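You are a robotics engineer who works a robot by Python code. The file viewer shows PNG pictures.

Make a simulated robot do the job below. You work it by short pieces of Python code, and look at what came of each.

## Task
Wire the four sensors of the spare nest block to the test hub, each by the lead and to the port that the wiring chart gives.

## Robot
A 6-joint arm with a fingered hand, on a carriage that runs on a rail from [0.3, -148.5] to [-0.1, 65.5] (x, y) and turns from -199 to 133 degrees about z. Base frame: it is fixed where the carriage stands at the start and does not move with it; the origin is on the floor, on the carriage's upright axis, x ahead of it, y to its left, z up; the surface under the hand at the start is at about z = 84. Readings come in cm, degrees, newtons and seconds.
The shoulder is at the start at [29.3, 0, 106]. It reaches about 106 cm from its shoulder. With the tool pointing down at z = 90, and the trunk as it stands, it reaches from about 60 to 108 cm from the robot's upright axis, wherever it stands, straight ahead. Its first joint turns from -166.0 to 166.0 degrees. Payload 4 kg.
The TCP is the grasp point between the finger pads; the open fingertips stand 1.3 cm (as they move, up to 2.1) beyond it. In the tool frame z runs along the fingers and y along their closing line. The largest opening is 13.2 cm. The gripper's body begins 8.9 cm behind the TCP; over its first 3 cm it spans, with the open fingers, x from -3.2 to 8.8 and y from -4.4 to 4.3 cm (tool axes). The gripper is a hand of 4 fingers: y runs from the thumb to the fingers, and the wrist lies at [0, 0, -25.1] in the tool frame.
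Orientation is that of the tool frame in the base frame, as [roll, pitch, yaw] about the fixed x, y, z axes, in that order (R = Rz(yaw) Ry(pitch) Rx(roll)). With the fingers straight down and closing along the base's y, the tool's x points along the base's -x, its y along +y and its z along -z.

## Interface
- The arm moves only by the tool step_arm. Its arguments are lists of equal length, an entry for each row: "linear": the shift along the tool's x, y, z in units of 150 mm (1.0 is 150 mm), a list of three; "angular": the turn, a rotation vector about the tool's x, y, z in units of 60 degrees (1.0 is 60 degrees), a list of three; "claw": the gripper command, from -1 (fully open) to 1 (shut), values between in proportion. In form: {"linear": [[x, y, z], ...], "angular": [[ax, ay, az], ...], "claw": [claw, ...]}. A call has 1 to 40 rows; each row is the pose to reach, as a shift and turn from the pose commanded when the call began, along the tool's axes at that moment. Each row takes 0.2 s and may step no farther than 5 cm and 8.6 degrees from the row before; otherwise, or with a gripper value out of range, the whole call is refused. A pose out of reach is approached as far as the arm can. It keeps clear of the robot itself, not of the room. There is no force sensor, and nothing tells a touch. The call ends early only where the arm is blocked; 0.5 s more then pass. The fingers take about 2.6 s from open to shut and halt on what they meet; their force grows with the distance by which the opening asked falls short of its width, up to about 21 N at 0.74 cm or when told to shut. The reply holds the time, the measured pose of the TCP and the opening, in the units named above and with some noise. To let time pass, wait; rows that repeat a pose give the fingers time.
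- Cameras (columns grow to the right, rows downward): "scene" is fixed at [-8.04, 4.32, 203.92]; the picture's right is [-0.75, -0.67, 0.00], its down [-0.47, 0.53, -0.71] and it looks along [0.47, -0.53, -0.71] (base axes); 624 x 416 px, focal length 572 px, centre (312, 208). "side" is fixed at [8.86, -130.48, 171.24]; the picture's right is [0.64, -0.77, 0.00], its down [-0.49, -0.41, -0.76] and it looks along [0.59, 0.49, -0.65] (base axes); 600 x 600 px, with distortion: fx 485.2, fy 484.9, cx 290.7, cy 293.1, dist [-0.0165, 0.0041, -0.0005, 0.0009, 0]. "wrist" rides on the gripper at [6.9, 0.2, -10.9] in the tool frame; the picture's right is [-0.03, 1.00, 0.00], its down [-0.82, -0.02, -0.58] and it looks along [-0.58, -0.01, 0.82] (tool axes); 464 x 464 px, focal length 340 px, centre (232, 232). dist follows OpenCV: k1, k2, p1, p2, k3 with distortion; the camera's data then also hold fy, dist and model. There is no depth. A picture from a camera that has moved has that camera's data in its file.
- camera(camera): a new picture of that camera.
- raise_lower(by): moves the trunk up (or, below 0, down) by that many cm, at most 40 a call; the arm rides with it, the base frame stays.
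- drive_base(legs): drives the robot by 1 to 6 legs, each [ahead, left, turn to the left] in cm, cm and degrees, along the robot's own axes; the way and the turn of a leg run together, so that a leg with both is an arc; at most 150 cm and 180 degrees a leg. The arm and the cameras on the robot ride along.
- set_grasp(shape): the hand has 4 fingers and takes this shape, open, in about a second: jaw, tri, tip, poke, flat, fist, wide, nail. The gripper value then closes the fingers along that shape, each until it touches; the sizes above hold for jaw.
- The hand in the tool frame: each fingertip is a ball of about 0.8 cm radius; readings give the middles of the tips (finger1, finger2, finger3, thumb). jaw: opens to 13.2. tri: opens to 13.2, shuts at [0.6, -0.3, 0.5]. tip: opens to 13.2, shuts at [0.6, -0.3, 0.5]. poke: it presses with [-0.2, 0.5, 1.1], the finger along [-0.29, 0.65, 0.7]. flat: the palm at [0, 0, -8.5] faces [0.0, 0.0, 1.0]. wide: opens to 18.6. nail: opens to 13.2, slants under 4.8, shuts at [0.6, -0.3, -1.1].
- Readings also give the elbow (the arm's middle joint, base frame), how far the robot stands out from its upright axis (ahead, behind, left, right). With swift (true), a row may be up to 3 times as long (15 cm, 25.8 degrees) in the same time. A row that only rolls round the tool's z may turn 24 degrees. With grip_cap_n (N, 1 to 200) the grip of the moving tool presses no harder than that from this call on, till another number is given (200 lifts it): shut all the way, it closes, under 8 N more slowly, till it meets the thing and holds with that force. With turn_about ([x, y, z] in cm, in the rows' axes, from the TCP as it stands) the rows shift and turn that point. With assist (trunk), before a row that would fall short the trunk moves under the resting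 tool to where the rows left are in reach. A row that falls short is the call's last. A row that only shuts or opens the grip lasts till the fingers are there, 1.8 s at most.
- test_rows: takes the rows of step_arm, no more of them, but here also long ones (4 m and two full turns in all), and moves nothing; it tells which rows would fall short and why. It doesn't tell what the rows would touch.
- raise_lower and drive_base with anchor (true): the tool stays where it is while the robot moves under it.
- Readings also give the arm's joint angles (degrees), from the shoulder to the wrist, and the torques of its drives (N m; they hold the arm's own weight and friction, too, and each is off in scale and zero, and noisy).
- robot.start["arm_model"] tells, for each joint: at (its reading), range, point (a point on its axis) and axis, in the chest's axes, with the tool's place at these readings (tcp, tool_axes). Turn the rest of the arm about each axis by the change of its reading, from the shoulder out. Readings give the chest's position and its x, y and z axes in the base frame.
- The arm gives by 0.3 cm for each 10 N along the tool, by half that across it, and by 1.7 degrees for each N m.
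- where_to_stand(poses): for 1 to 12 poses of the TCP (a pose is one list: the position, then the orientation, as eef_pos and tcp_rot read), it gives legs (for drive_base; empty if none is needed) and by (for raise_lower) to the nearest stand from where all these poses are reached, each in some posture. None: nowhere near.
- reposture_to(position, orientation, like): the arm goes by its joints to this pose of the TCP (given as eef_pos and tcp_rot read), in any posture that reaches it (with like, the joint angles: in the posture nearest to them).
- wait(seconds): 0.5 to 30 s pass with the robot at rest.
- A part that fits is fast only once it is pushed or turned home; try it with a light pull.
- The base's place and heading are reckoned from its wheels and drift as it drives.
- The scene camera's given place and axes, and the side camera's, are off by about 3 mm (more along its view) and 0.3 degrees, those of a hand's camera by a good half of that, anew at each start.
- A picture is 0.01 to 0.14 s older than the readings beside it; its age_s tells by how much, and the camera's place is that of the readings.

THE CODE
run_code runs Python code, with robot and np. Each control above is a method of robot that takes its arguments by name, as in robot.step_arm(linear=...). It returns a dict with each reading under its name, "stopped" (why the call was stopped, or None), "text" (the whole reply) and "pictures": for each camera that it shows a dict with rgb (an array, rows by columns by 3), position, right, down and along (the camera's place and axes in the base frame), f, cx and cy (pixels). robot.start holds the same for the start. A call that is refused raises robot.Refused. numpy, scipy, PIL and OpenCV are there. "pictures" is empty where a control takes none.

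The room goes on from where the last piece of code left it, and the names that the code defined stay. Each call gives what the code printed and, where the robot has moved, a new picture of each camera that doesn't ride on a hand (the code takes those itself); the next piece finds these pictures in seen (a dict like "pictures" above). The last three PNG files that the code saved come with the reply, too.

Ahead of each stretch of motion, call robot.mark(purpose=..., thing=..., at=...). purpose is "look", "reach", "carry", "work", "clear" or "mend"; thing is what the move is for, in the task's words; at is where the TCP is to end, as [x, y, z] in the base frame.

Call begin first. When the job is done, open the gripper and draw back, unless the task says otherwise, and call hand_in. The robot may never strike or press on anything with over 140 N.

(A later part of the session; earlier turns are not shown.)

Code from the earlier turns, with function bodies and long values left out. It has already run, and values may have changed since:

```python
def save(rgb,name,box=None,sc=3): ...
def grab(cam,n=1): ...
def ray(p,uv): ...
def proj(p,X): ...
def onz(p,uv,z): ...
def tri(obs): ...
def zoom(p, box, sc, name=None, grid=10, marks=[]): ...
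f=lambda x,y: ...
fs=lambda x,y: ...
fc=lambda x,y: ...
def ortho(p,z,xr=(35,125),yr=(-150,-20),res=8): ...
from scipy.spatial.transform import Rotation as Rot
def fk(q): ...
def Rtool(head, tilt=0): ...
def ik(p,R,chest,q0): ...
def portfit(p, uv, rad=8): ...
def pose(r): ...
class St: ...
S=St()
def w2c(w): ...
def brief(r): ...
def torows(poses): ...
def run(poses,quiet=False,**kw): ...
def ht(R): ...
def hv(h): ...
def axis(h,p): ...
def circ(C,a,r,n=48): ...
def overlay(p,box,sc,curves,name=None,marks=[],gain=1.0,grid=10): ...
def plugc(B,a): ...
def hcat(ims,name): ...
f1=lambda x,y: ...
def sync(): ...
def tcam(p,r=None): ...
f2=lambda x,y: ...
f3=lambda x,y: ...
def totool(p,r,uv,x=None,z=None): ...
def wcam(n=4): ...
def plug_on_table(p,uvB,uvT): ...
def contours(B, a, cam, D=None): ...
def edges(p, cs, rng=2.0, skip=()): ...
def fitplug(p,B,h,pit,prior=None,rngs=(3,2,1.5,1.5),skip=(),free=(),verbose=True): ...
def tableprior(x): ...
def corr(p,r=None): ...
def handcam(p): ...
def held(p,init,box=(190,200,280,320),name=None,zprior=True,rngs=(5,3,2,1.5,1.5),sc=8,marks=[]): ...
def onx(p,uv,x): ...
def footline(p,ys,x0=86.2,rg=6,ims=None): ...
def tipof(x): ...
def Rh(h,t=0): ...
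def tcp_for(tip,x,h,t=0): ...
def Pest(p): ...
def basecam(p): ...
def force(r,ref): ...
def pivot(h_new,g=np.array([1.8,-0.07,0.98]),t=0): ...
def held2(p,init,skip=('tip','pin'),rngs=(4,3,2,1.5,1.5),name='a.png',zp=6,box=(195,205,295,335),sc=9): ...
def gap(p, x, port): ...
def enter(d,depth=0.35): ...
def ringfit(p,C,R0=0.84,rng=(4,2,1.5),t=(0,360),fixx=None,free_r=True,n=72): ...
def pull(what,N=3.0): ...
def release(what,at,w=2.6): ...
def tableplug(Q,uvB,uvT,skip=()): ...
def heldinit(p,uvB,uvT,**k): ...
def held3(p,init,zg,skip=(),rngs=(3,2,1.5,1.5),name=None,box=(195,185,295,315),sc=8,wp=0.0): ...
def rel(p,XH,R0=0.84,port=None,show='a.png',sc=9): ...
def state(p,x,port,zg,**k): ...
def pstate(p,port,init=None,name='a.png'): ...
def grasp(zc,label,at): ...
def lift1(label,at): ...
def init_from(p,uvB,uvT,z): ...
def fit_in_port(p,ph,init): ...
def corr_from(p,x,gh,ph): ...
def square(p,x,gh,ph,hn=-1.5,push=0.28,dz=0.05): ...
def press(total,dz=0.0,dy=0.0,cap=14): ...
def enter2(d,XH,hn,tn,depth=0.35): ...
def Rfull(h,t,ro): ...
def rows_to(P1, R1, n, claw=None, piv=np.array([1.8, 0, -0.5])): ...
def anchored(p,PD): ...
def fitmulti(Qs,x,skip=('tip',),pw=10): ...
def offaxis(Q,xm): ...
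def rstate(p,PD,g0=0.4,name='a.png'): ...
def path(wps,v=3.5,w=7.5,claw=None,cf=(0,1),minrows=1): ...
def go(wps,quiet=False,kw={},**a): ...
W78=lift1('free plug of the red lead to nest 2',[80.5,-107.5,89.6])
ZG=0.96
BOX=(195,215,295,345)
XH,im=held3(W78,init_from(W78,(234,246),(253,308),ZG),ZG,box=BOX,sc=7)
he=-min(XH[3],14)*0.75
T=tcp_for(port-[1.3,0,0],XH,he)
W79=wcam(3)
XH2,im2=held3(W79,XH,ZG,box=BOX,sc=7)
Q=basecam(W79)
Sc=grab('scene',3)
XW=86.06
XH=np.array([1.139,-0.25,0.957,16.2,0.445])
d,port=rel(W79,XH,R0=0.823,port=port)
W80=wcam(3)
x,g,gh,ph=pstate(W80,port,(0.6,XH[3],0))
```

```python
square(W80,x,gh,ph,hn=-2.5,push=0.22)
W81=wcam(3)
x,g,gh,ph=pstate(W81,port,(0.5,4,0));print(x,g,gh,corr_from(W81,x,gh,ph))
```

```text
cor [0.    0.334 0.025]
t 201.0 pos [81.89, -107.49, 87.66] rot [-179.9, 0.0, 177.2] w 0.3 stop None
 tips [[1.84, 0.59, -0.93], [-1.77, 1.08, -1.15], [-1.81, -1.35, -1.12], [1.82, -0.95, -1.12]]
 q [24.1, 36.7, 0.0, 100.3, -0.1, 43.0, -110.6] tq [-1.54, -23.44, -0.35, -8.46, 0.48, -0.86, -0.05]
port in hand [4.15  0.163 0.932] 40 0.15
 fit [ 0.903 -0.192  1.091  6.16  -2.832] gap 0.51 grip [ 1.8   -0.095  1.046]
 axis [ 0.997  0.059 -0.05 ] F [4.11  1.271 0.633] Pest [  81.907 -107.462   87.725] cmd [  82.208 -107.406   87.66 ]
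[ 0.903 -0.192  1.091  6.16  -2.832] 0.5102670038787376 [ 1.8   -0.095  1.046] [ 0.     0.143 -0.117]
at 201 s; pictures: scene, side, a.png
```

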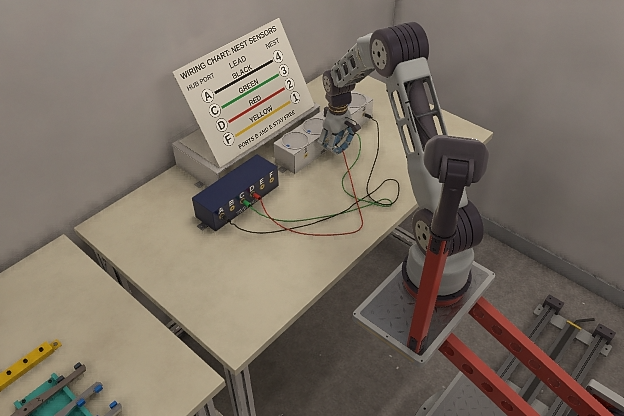

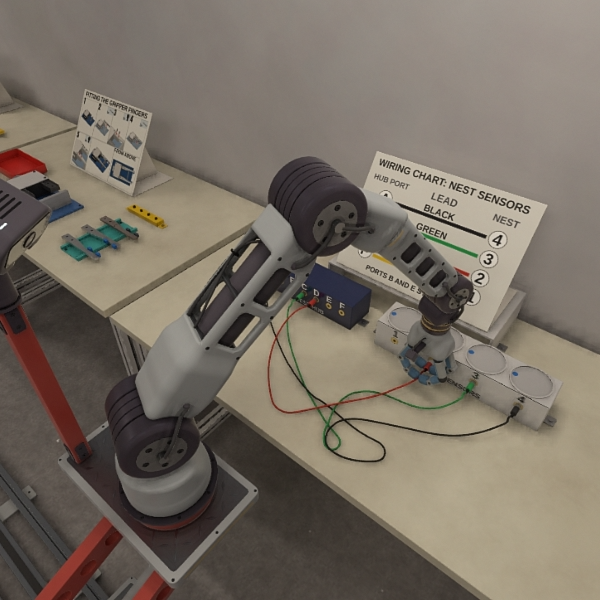

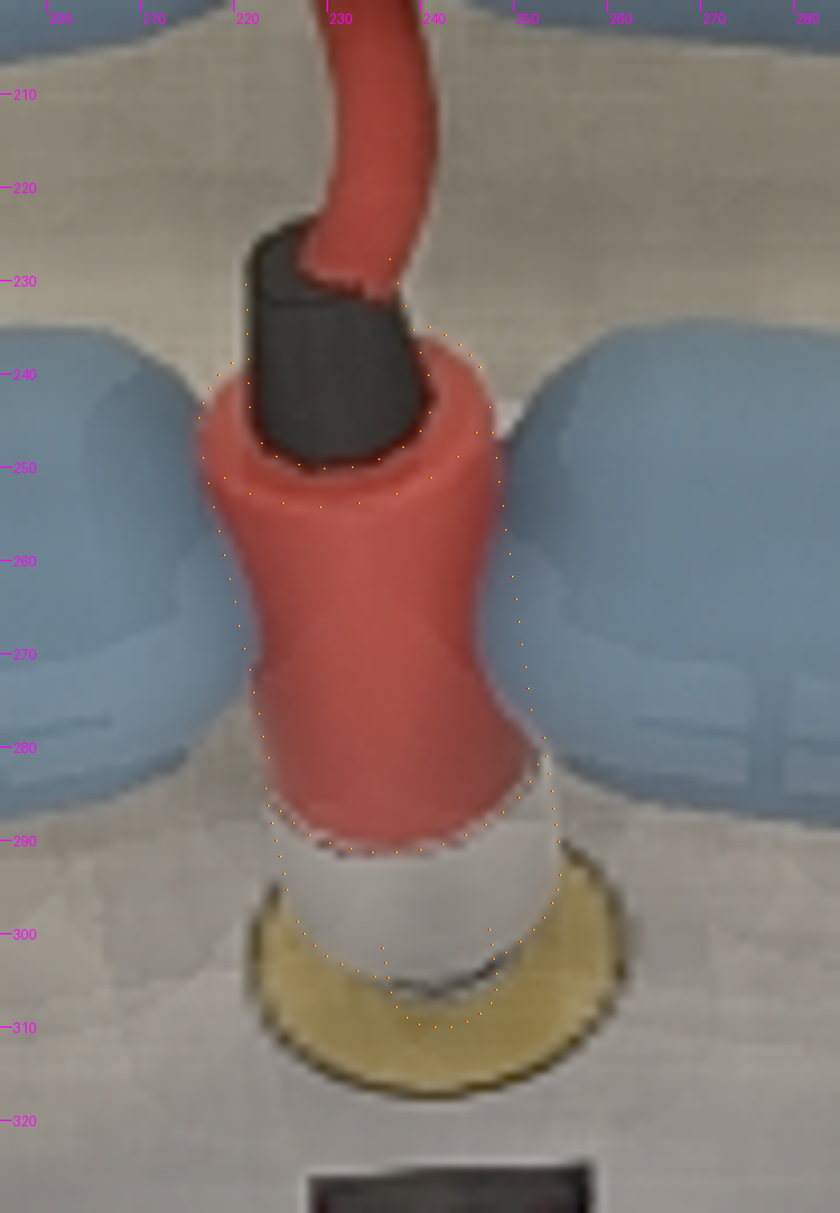

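```python
press(0.95,dz=-0.06,dy=0.15)
W82=wcam(3)
x,g,gh,ph=pstate(W82,port,(0.1,2.5,0));print(x,g,gh,corr_from(W82,x,gh,ph))
```

```text
t 206.6 pos [82.54, -107.31, 87.57] rot [-180.0, -0.1, 177.2] w 0.21 stop None
 tips [[1.84, 0.59, -0.93], [-1.78, 0.95, -1.19], [-1.76, -1.17, -1.14], [1.77, -0.87, -1.07]]
 q [23.7, 37.4, 0.0, 99.0, -0.1, 43.7, -110.3] tq [-3.48, -25.39, -0.34, -11.99, 0.89, -2.86, -0.01]
port in hand [ 3.525 -0.028  1.045] 40 0.12
 fit [ 0.746 -0.157  1.149  2.787 -2.128] gap 0.02 grip [ 1.8   -0.105  1.11 ]
 axis [ 0.999  0.    -0.04 ] F [12.667  0.559  0.566] Pest [  82.538 -107.277   87.619] cmd [  83.158 -107.256   87.6  ]
[ 0.746 -0.157  1.149  2.787 -2.128] 0.0239920493362904 [ 1.8   -0.105  1.11 ] [ 0.    -0.006 -0.07 ]
at 207 s; pictures: scene, side, a.png
```

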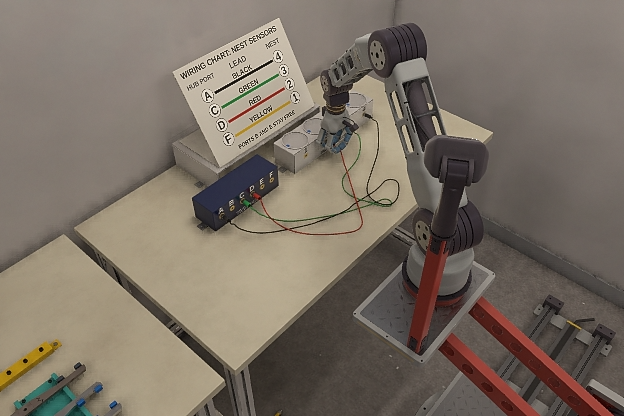

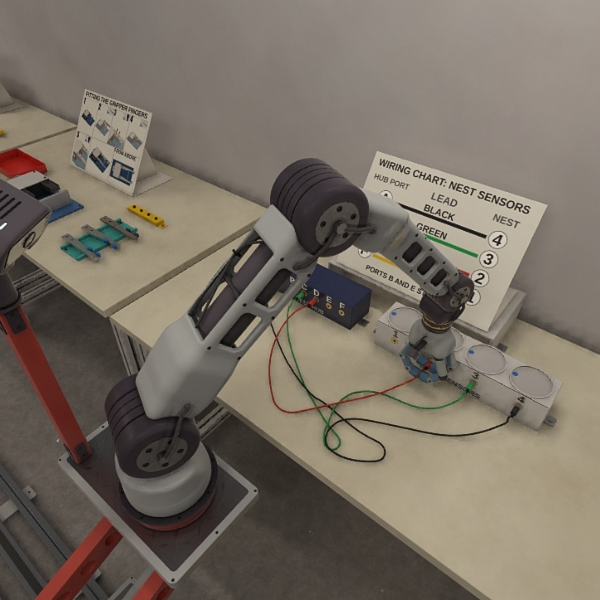

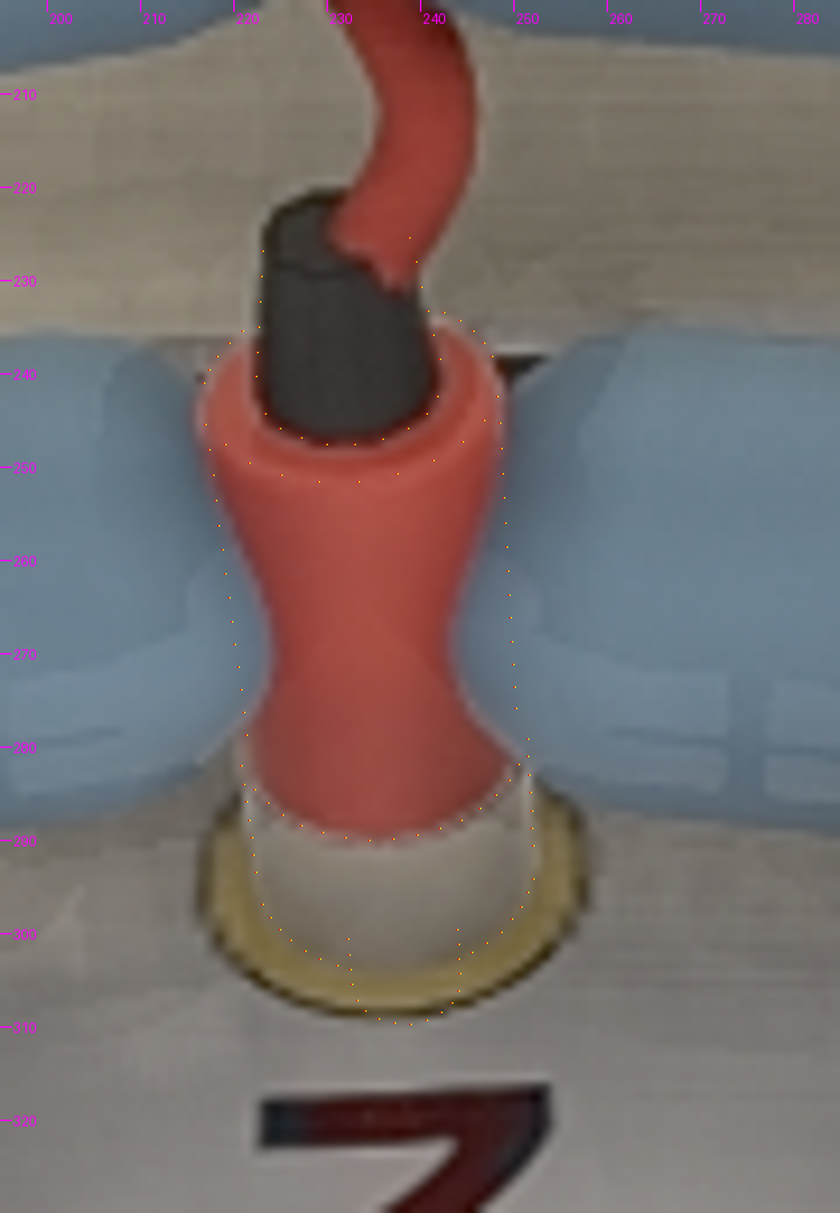

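```python
p=S.P.copy();run([(p+[0.13,0,0],S.R,1.0)])
W83=wcam(2);x,g,gh,ph=pstate(W83,port,(0.0,2.5,-1),name='b.png')
pull('red plug in nest port 2',N=4.5)
W84=wcam(3);x,g,gh,ph=pstate(W84,port,(0.0,2.5,-1))
```

```text
t 211.3 pos [82.59, -107.24, 87.47] rot [-180.0, -0.1, 177.2] w 0.15 stop None
 tips [[1.83, 0.51, -1.06], [-1.78, 0.95, -1.19], [-1.76, -1.17, -1.14], [1.77, -0.87, -1.07]]
 q [23.7, 37.6, 0.0, 98.9, -0.1, 43.7, -110.3] tq [-3.32, -26.15, -0.63, -12.04, 1.06, -3.15, -0.07]
port in hand [ 3.492 -0.047  1.094] 40 0.11
 fit [ 0.751 -0.161  1.078  2.497  0.297] gap -0.02 grip [ 1.8   -0.115  1.084]
 axis [ 1.    -0.004  0.003] F [13.829  0.63   0.532] Pest [  82.573 -107.272   87.484] cmd [  83.288 -107.256   87.6  ]
t 212.5 pos [82.48, -107.32, 87.65] rot [-179.9, 0.0, 177.3] w 0.15 stop None
 tips [[1.84, 0.5, -1.13], [-1.78, 0.95, -1.19], [-1.76, -1.17, -1.14], [1.77, -0.87, -1.07]]
 q [23.7, 37.2, 0.0, 99.3, -0.1, 43.4, -110.3] tq [-0.06, -23.84, -0.18, -6.64, 0.07, 0.28, -0.04]
port in hand [ 3.553 -0.044  1.057] 40 0.15
 fit [ 0.828 -0.147  1.12   2.313 -1.359] gap -0.03 grip [ 1.8   -0.108  1.097]
 axis [ 1.    -0.006 -0.024] F [-1.408  0.892  2.62 ] Pest [  82.512 -107.276   87.64 ] cmd [  82.61  -107.256   87.6  ]
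at 213 s; pictures: scene, side, b.png, a.png
```

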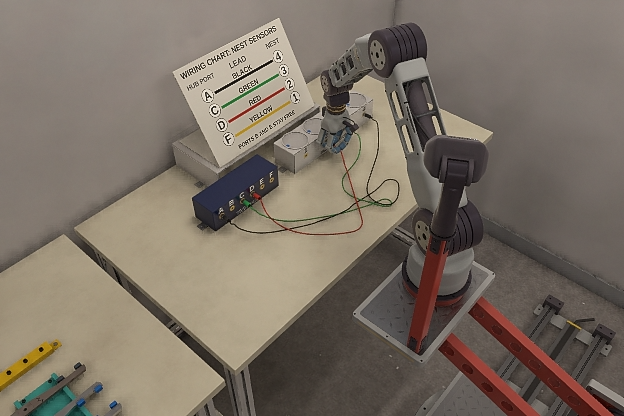

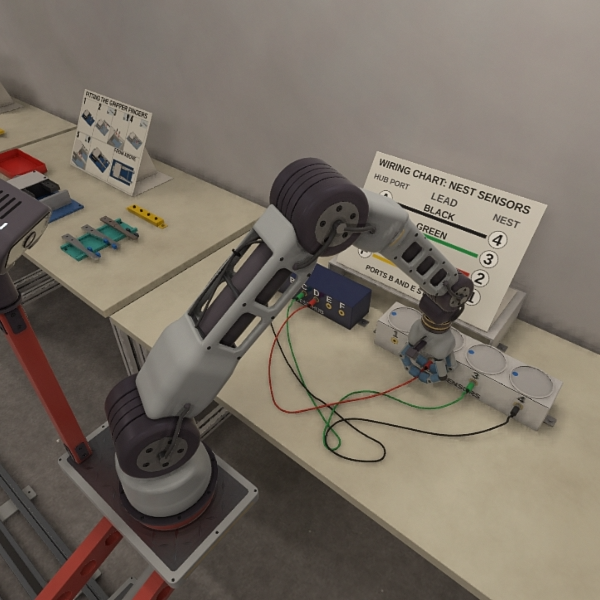

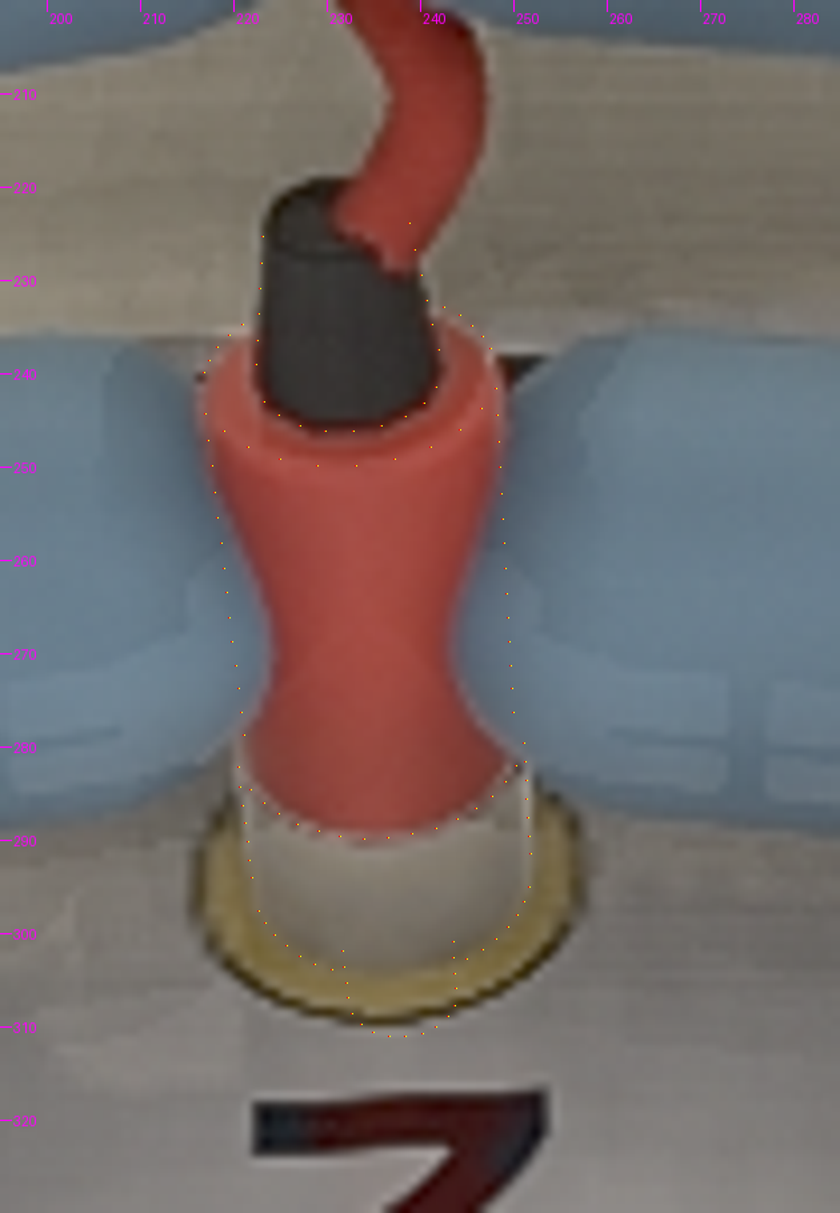

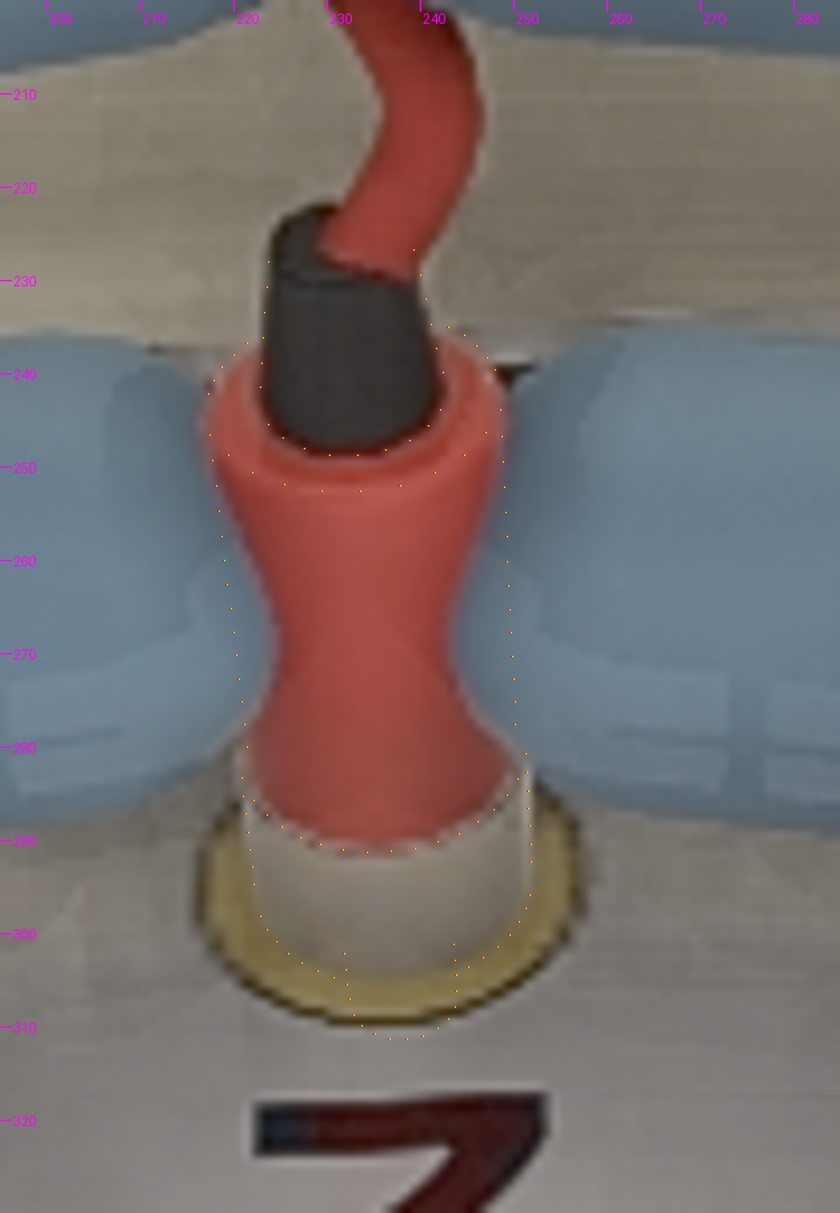

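```python
p=S.P.copy();run([(p+[-0.09,0,-0.02],S.R,1.0)])
W85=wcam(2);x,g,gh,ph=pstate(W85,port,(0.0,2.5,-1))
if g<0.06:
    release('red plug in nest port 2',[72,-100,99])
    p=S.P.copy()
    go([(p+[-0.3,0,2.8],S.h,0),(p+[-3,1,7],S.h,0),([72,-100,99],-15,0)],v=3)
Sc=grab('scene',3);Sd=grab('side',3)
zoom(Sc,(220,340,340,416),8,'b.png',grid=10)
zoom(Sd,(90,300,330,600),3.5,'c.png',grid=20)
```

```text
t 216.8 pos [82.48, -107.34, 87.63] rot [-179.9, 0.0, 177.3] w 0.13 stop None
 tips [[1.84, 0.5, -1.13], [-1.78, 0.95, -1.19], [-1.76, -1.17, -1.14], [1.77, -0.87, -1.07]]
 q [23.7, 37.3, 0.0, 99.3, -0.1, 43.4, -110.3] tq [0.13, -24.04, -0.33, -6.46, 0.01, 0.12, -0.03]
port in hand [ 3.553 -0.031  1.065] 40 0.16
 fit [ 0.794 -0.141  1.152  2.463 -1.811] gap 0.0 grip [ 1.8   -0.098  1.12 ]
 axis [ 1.    -0.003 -0.032] F [-1.007  0.325  2.084] Pest [  82.512 -107.291   87.625] cmd [  82.52  -107.256   87.58 ]
t 220.2 pos [72.03, -99.71, 98.84] rot [-180.0, 0.4, 164.9] w 2.59 stop None
 tips [[1.83, 2.14, -1.08], [-1.85, 2.14, -1.08], [-1.79, -2.04, -1.05], [1.79, -2.07, -1.11]]
 q [20.3, 14.2, 0.0, 117.6, 0.0, 47.8, -94.7] tq [1.05, -15.11, -0.33, -7.13, 0.1, 0.03, -0.04]
at 221 s; pictures: scene, side, a.png, b.png, c.png
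```

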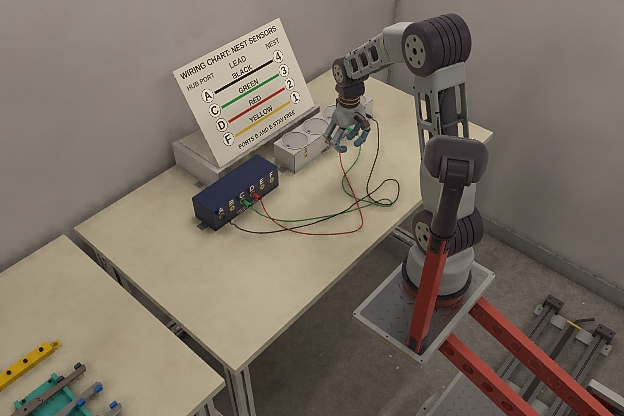

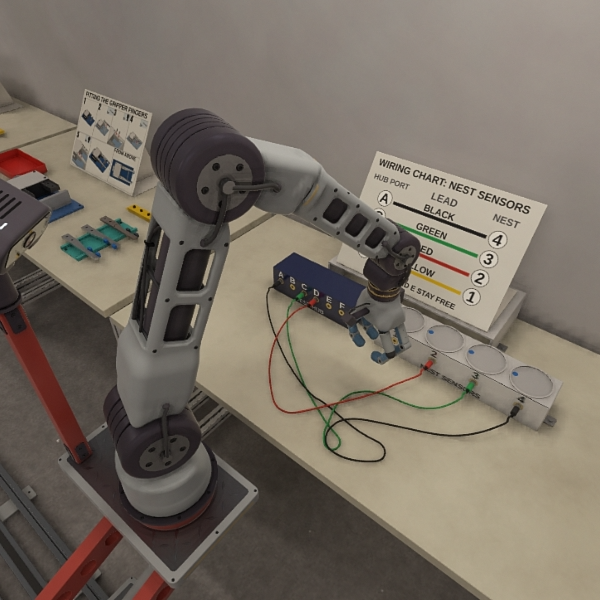

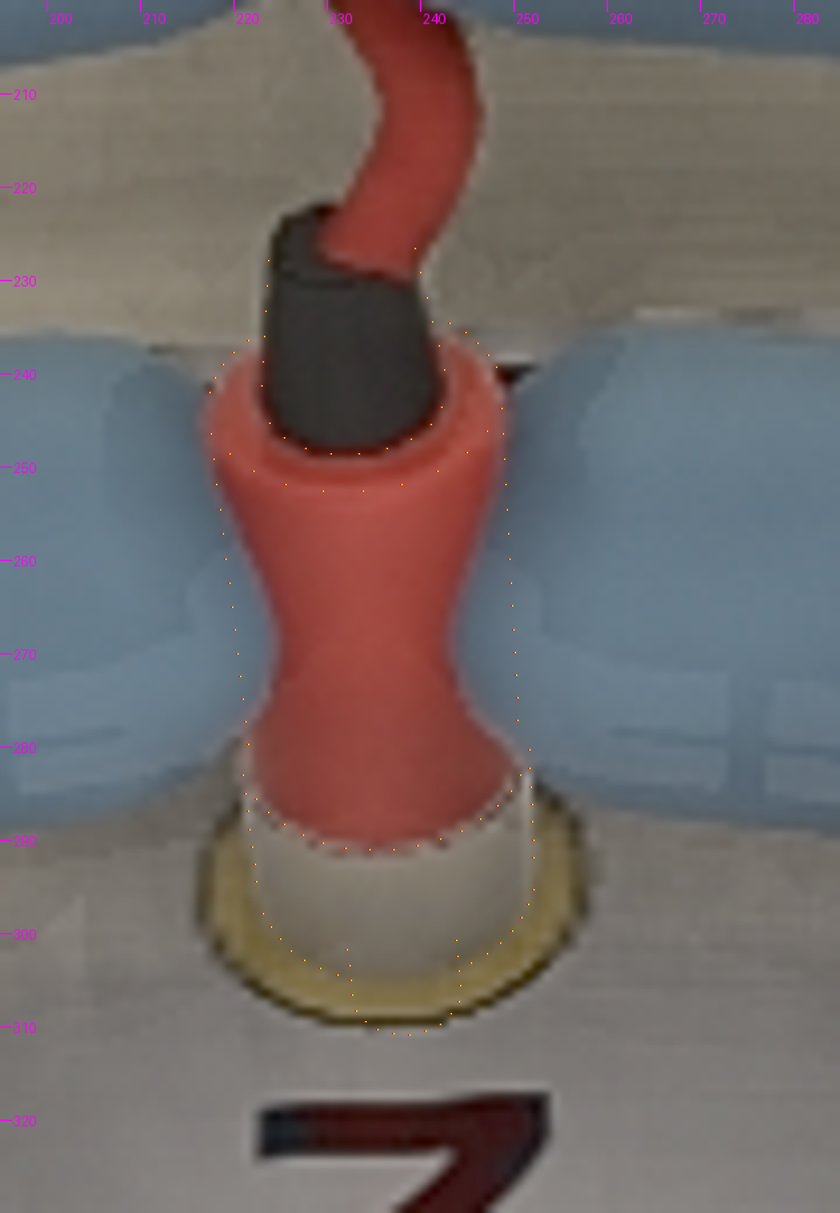

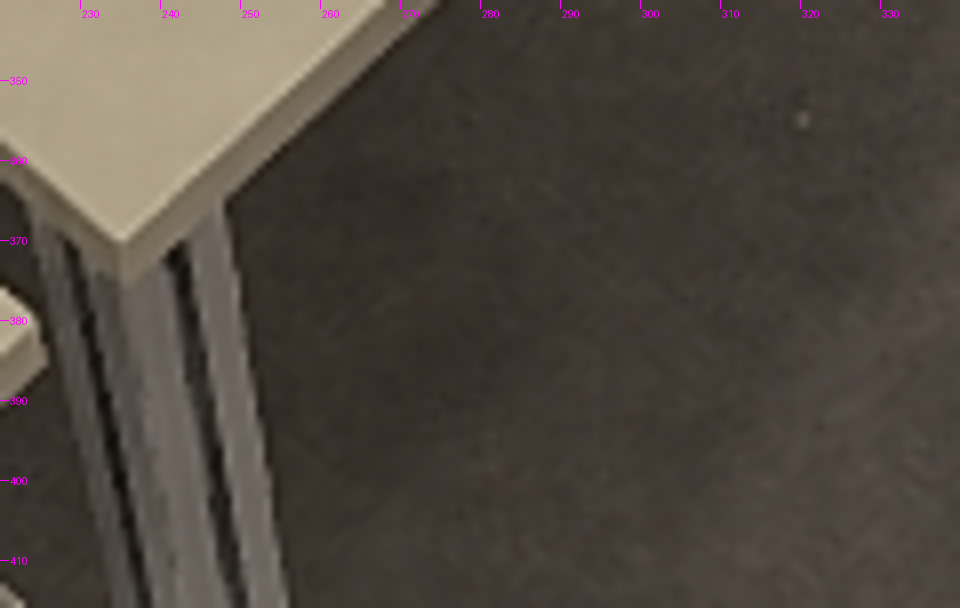

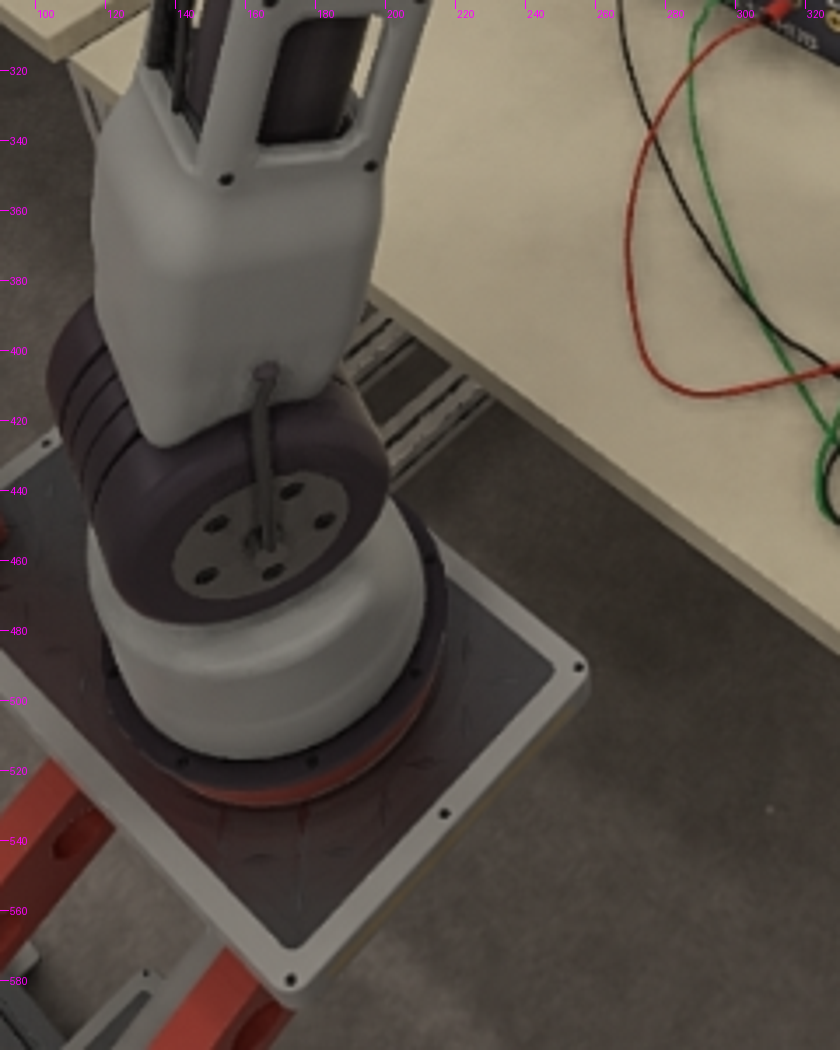

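```python
for uv in [(267,411),(270,412),(278,411),(255,416),(300,416),(350,416)]: print(uv,onz(Sc,uv,0.6))
print('seen keys',seen.keys())
for k in robot.start: 
    if k not in('pictures','arm_model'): print(k,':',robot.start[k] if k!='text' else robot.start[k][:1500])
zoom(Sc,(0,0,624,416),2.2,'a.png',grid=50)
zoom(Sd,(0,0,600,600),2,'b.png',grid=50)
p0=robot.start['pictures']
hcat([zoom(p0['scene'],(0,0,624,416),1.5,grid=50),zoom(p0['side'],(0,0,600,600),1.2,grid=50)],'c.png')
```

```text
(267, 411) [ 68.576 -56.59    0.6  ]
(270, 412) [ 67.473 -57.055   0.6  ]
(278, 411) [ 65.528 -59.305   0.6  ]
(255, 416) [ 70.52  -52.283   0.6  ]
(300, 416) [ 58.133 -63.318   0.6  ]
(350, 416) [ 44.37  -75.579   0.6  ]
seen keys dict_keys(['scene', 'side'])
stopped : None
text : time: 0.0
eef_pos: [53.6, -7.01, 116.8]
tcp_rot: [180.0, 0.0, -179.9]
width: 13.16
shape: jaw
fingertips: [[1.84, 7.38, 0.53], [-1.8, 7.44, 0.49], [-1.79, -7.39, 0.57], [1.72, -7.4, 0.51]]
joint angles: [16.2, -22.1, 0.0, 125.5, 0.0, 76.6, -106.2]
joint torques: [0.14, -1.37, -0.21, -8.3, -0.03, -0.05, -0.02]
elbow: [17.37, 3.36, 146.84]
trunk travel left (down, up): [-37.5, 25.3]
robot x, y, heading: [0.28, -0.09, 0.1]
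stands out: [58.4, 30.0, 88.5, 171.5]
chest position: [29.28, -0.01, 105.94]
chest axes: [[1.0, 0.0, 0.0], [0.0, 1.0, 0.0], [0.0, 0.0, 1.0]]
time : 0.0
eef_pos : [53.6, -7.01, 116.8]
tcp_rot : [180.0, 0.0, -179.9]
width : 13.16
shape : jaw
fingertips : [[1.84, 7.38, 0.53], [-1.8, 7.44, 0.49], [-1.79, -7.39, 0.57], [1.72, -7.4, 0.51]]
joint angles : [16.2, -22.1, 0.0, 125.5, 0.0, 76.6, -106.2]
joint torques : [0.14, -1.37, -0.21, -8.3, -0.03, -0.05, -0.02]
elbow : [17.37, 3.36, 146.84]
trunk travel left (down, up) : [-37.5, 25.3]
robot x, y, heading : [0.28, -0.09, 0.1]
stands out : [58.4, 30.0, 88.5, 171.5]
chest position : [29.28, -0.01, 105.94]
chest axes : [[1.0, 0.0, 0.0], [0.0, 1.0, 0.0], [0.0, 0.0, 1.0]]
at 221 s; pictures: a.png, b.png, c.png
```

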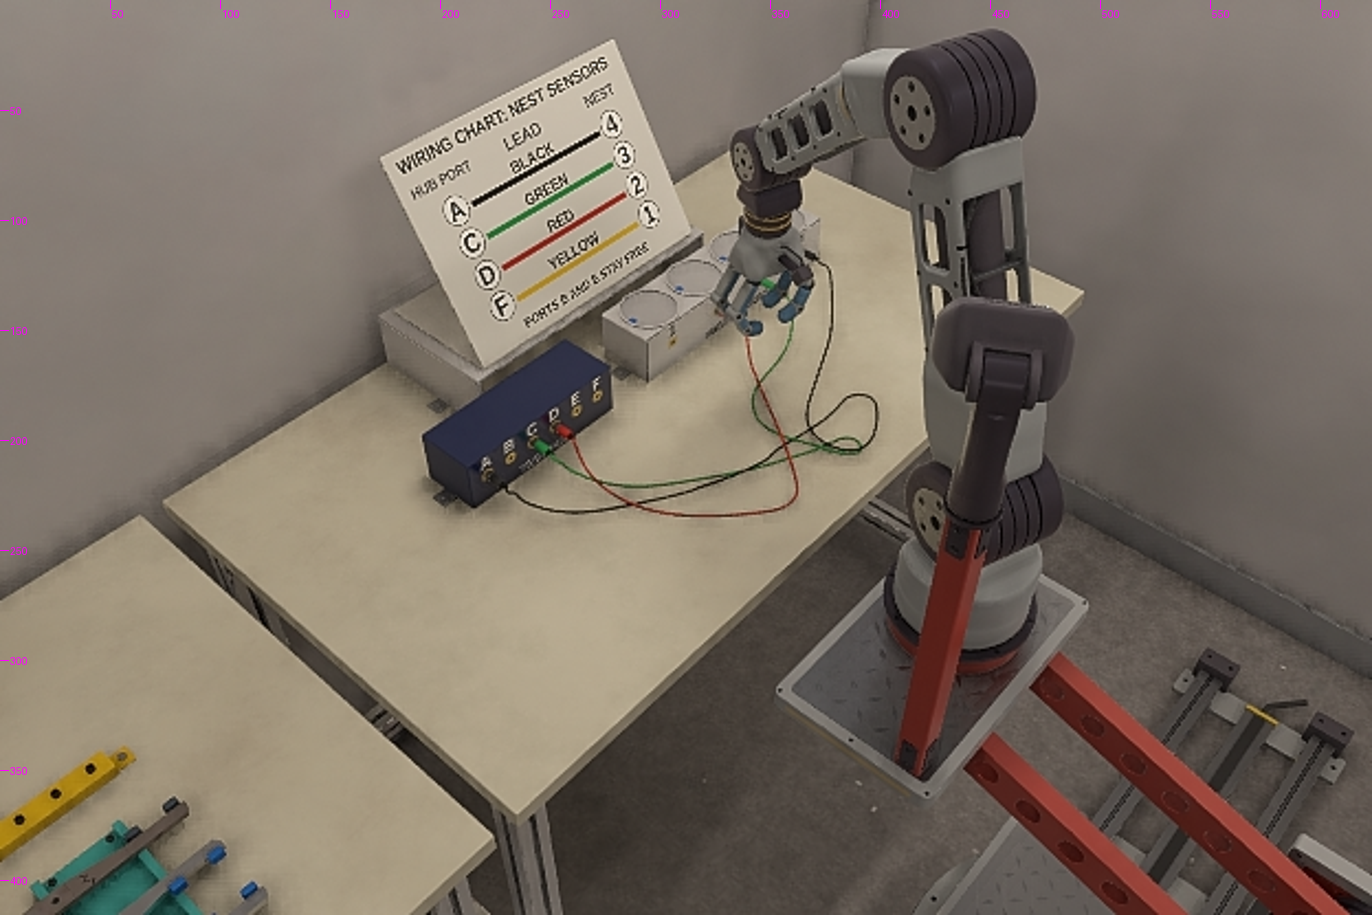

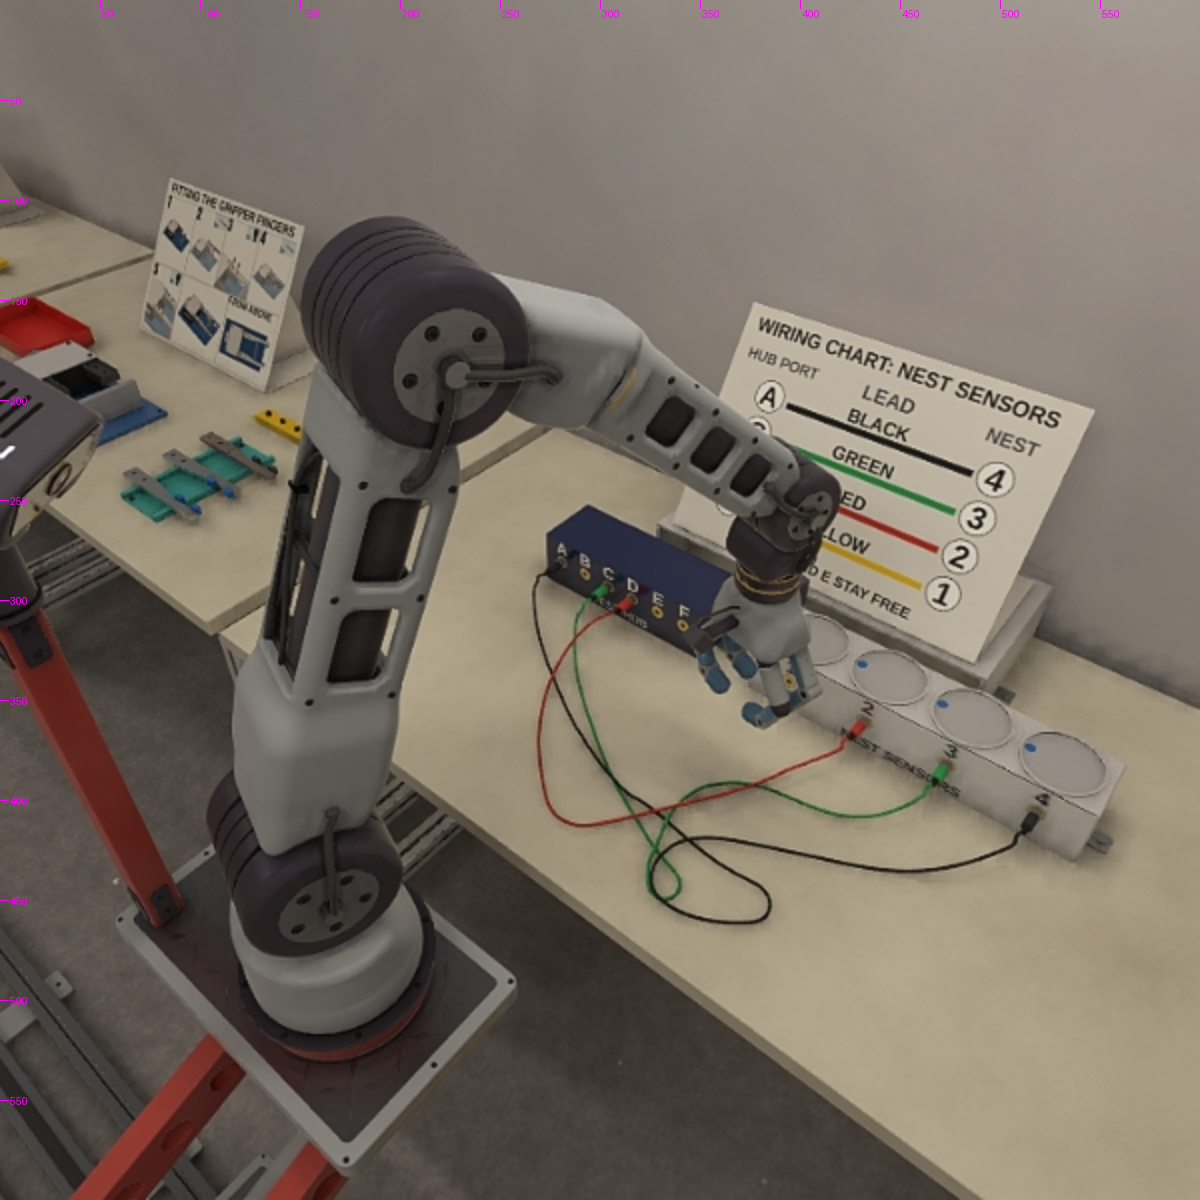

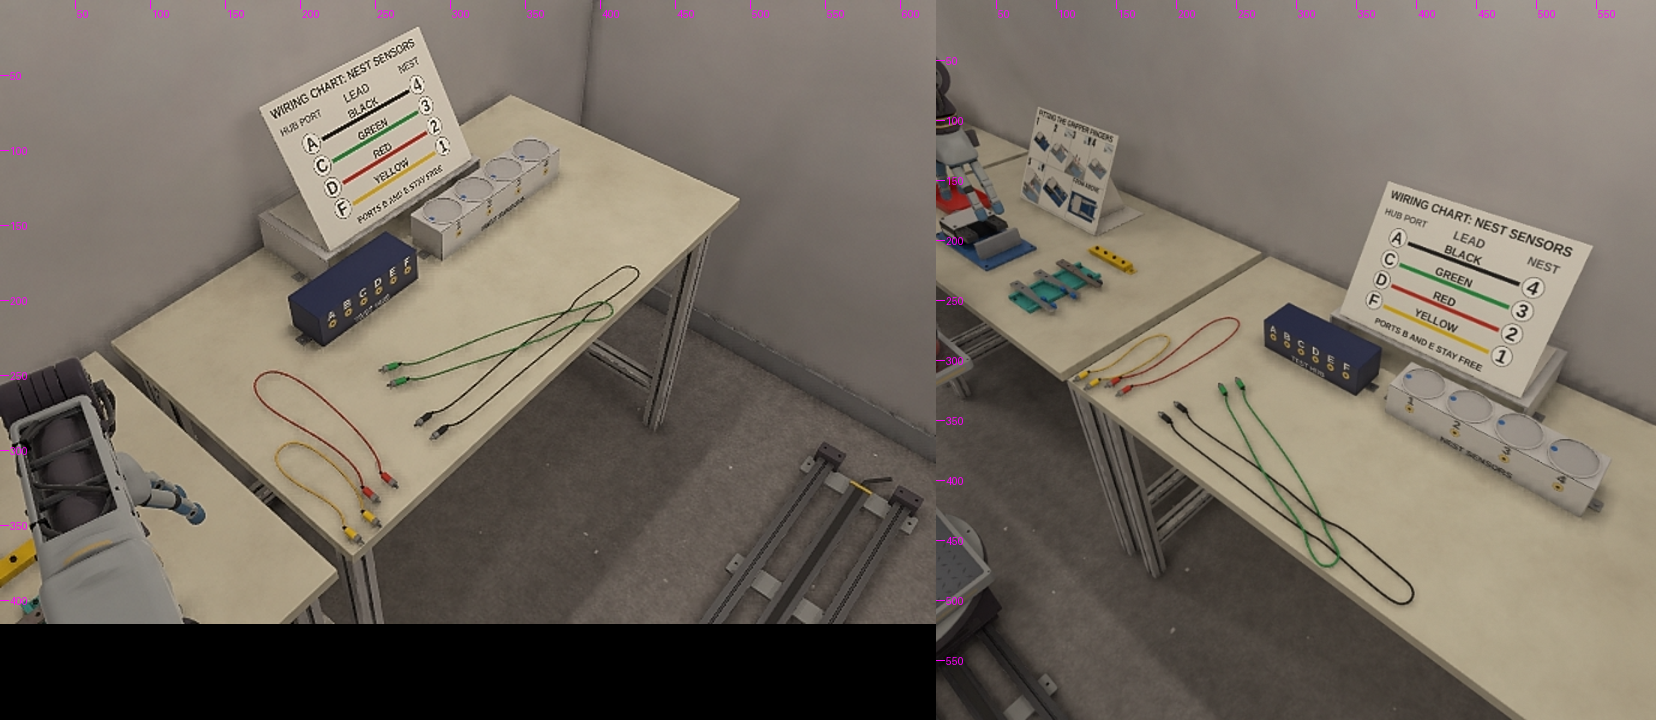

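```python
robot.mark(purpose='mend',thing='yellow lead, fallen to the floor',at=[40,-50,100])
go([([62,-76,101],-8,0),([40,-50,100],0,0)],v=4,claw=-1,cf=(0,.9))
W86=wcam(4);Q=basecam(W86)
q=dict(W86);q['rgb']=255*(W86['rgb']/255)**0.7
zoom(q,(0,0,464,464),2.2,'a.png',grid=50)
Q['rgb']=q['rgb'];ortho(Q,0.4,xr=(20,100),yr=(-90,-15),res=12).save('b.png')
```

```text
t 224.6 pos [39.95, -49.84, 99.81] rot [-179.8, 0.0, 179.7] w 10.54 stop None
 tips [[1.76, 6.44, 0.56], [-1.8, 6.45, 0.54], [-1.77, -6.39, 0.48], [1.94, -6.48, 0.47]]
 q [-72.8, 3.4, 0.0, 130.3, -0.1, 46.6, -16.3] tq [0.7, -11.05, -0.58, -6.65, 0.07, -0.09, 0.02]
at 225 s; pictures: scene, side, a.png, b.png
```

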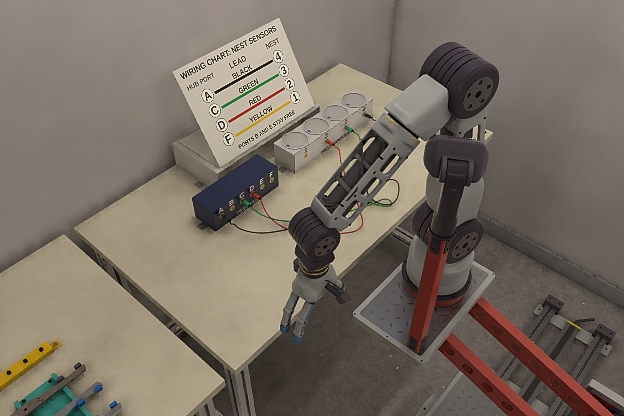

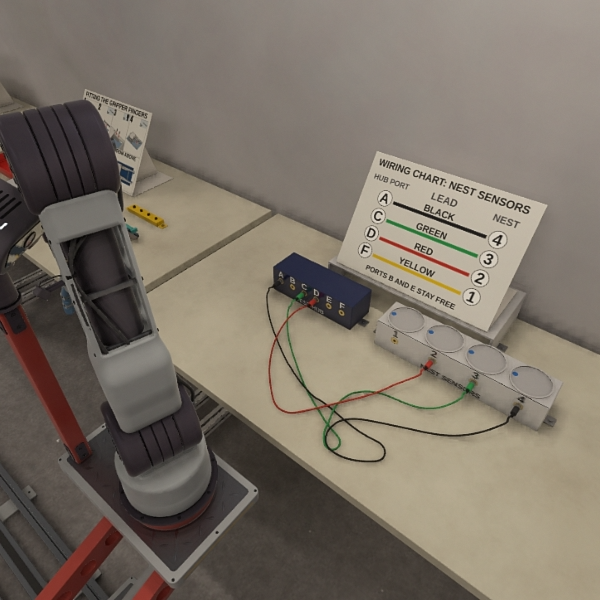

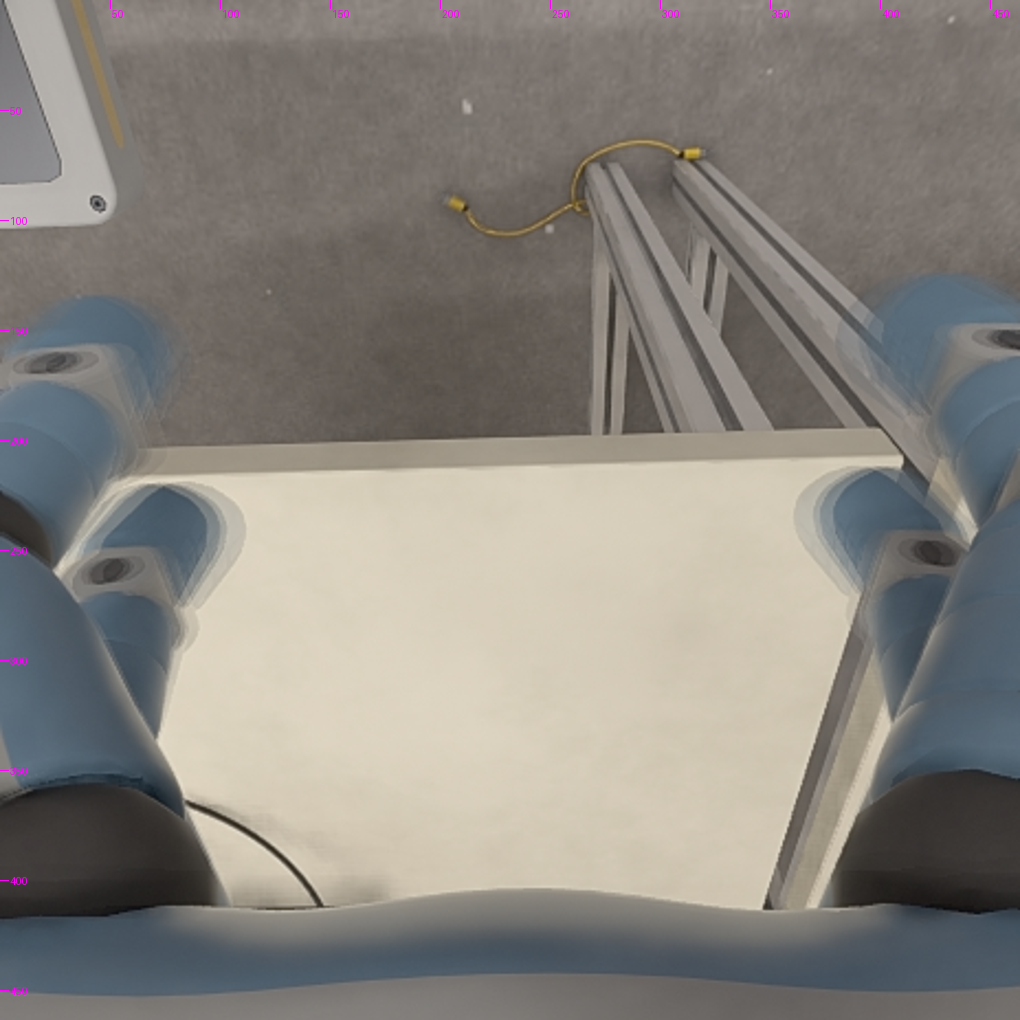

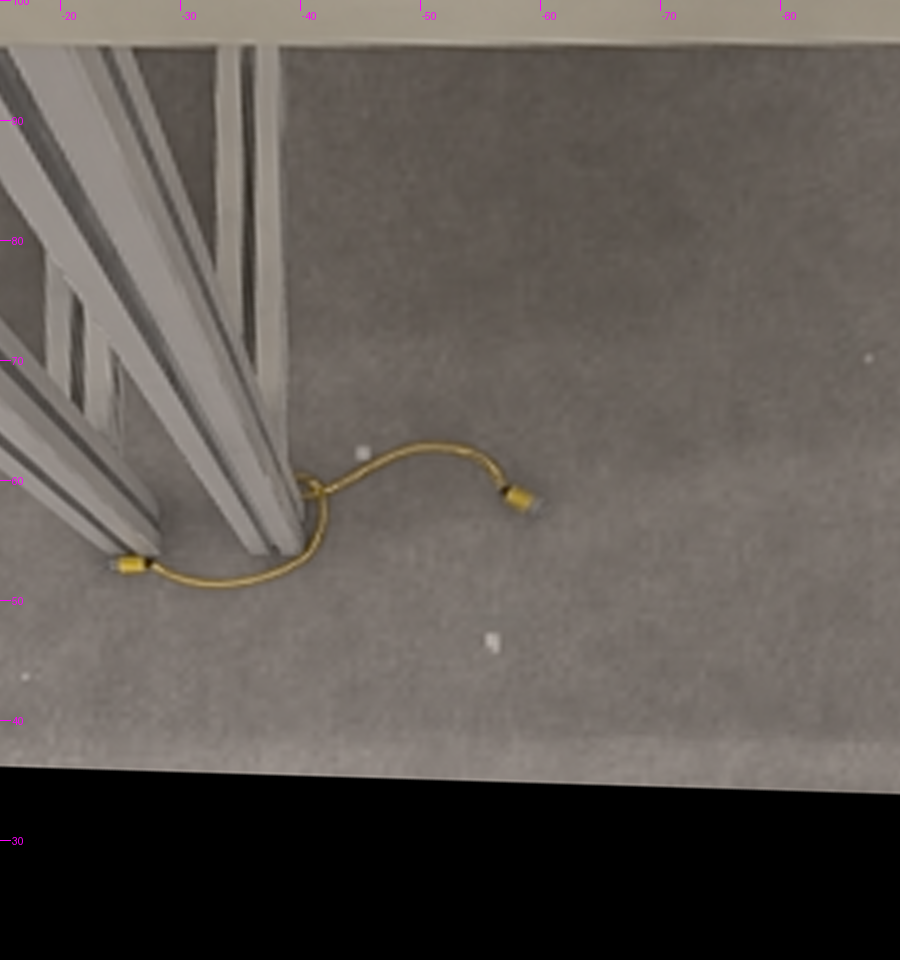

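```python
def rpy(h,t=0,ro=0): return list(Rot.from_matrix(Rfull(h,t,ro)).as_euler('xyz',degrees=True))
r=robot.where_to_stand(poses=[[59.5,-56.2,-0.6]+rpy(-117),[59.5,-56.2,8]+rpy(-117)]);print(r['text'])
Sc=grab('scene',3);Sd=grab('side',3);W87=wcam(4)
def tri(obs):
    A=np.zeros((3,3));b=np.zeros(3)
    for p,uv in obs:
        o,d=ray(p,uv);d=d/np.linalg.norm(d);M=np.eye(3)-np.outer(d,d);A+=M;b+=M@o
    X=np.linalg.solve(A,b);return X,[np.round(proj(p,X)-uv,1) for p,uv in obs]
Q=basecam(W87)
print('front-left screw',tri([(Sc,(354.8,313.8)),(Q,(44.3,92.5))]))
print('rear-left screw',tri([(Sc,(421.5,360.5)),(Sd,(60,459.5))]))
print('rear-right screw',tri([(Sc,(493,274.3)),(Sd,(173,580))]))
z=tri([(Sc,(421.5,360.5)),(Sd,(60,459.5))])[0][2]
print('front-right',onz(Sd,(255.3,490.5),z))
q=dict(W87);q['rgb']=255*(W87['rgb']/255)**0.8
zoom(q,(190,50,330,130),9,'a.png',grid=10)
zoom(Sc,(340,120,624,416),4,'b.png',grid=20)
```

```text
legs: []
by: -30.0
front-left screw (array([ 39.442, -65.258,  82.022]), [array([-0.2,  0.2]), array([-1.1, -0.1])])
rear-left screw (array([ 18.699, -63.381,  85.806]), [array([-0.9, -0.6]), array([-1.,  1.])])
rear-right screw (array([ 18.984, -96.992,  85.679]), [array([-0.9, -0.6]), array([-1.2,  1.6])])
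front-right [ 38.9   -96.772  85.806]
at 230 s; pictures: scene, side, a.png, b.png
```

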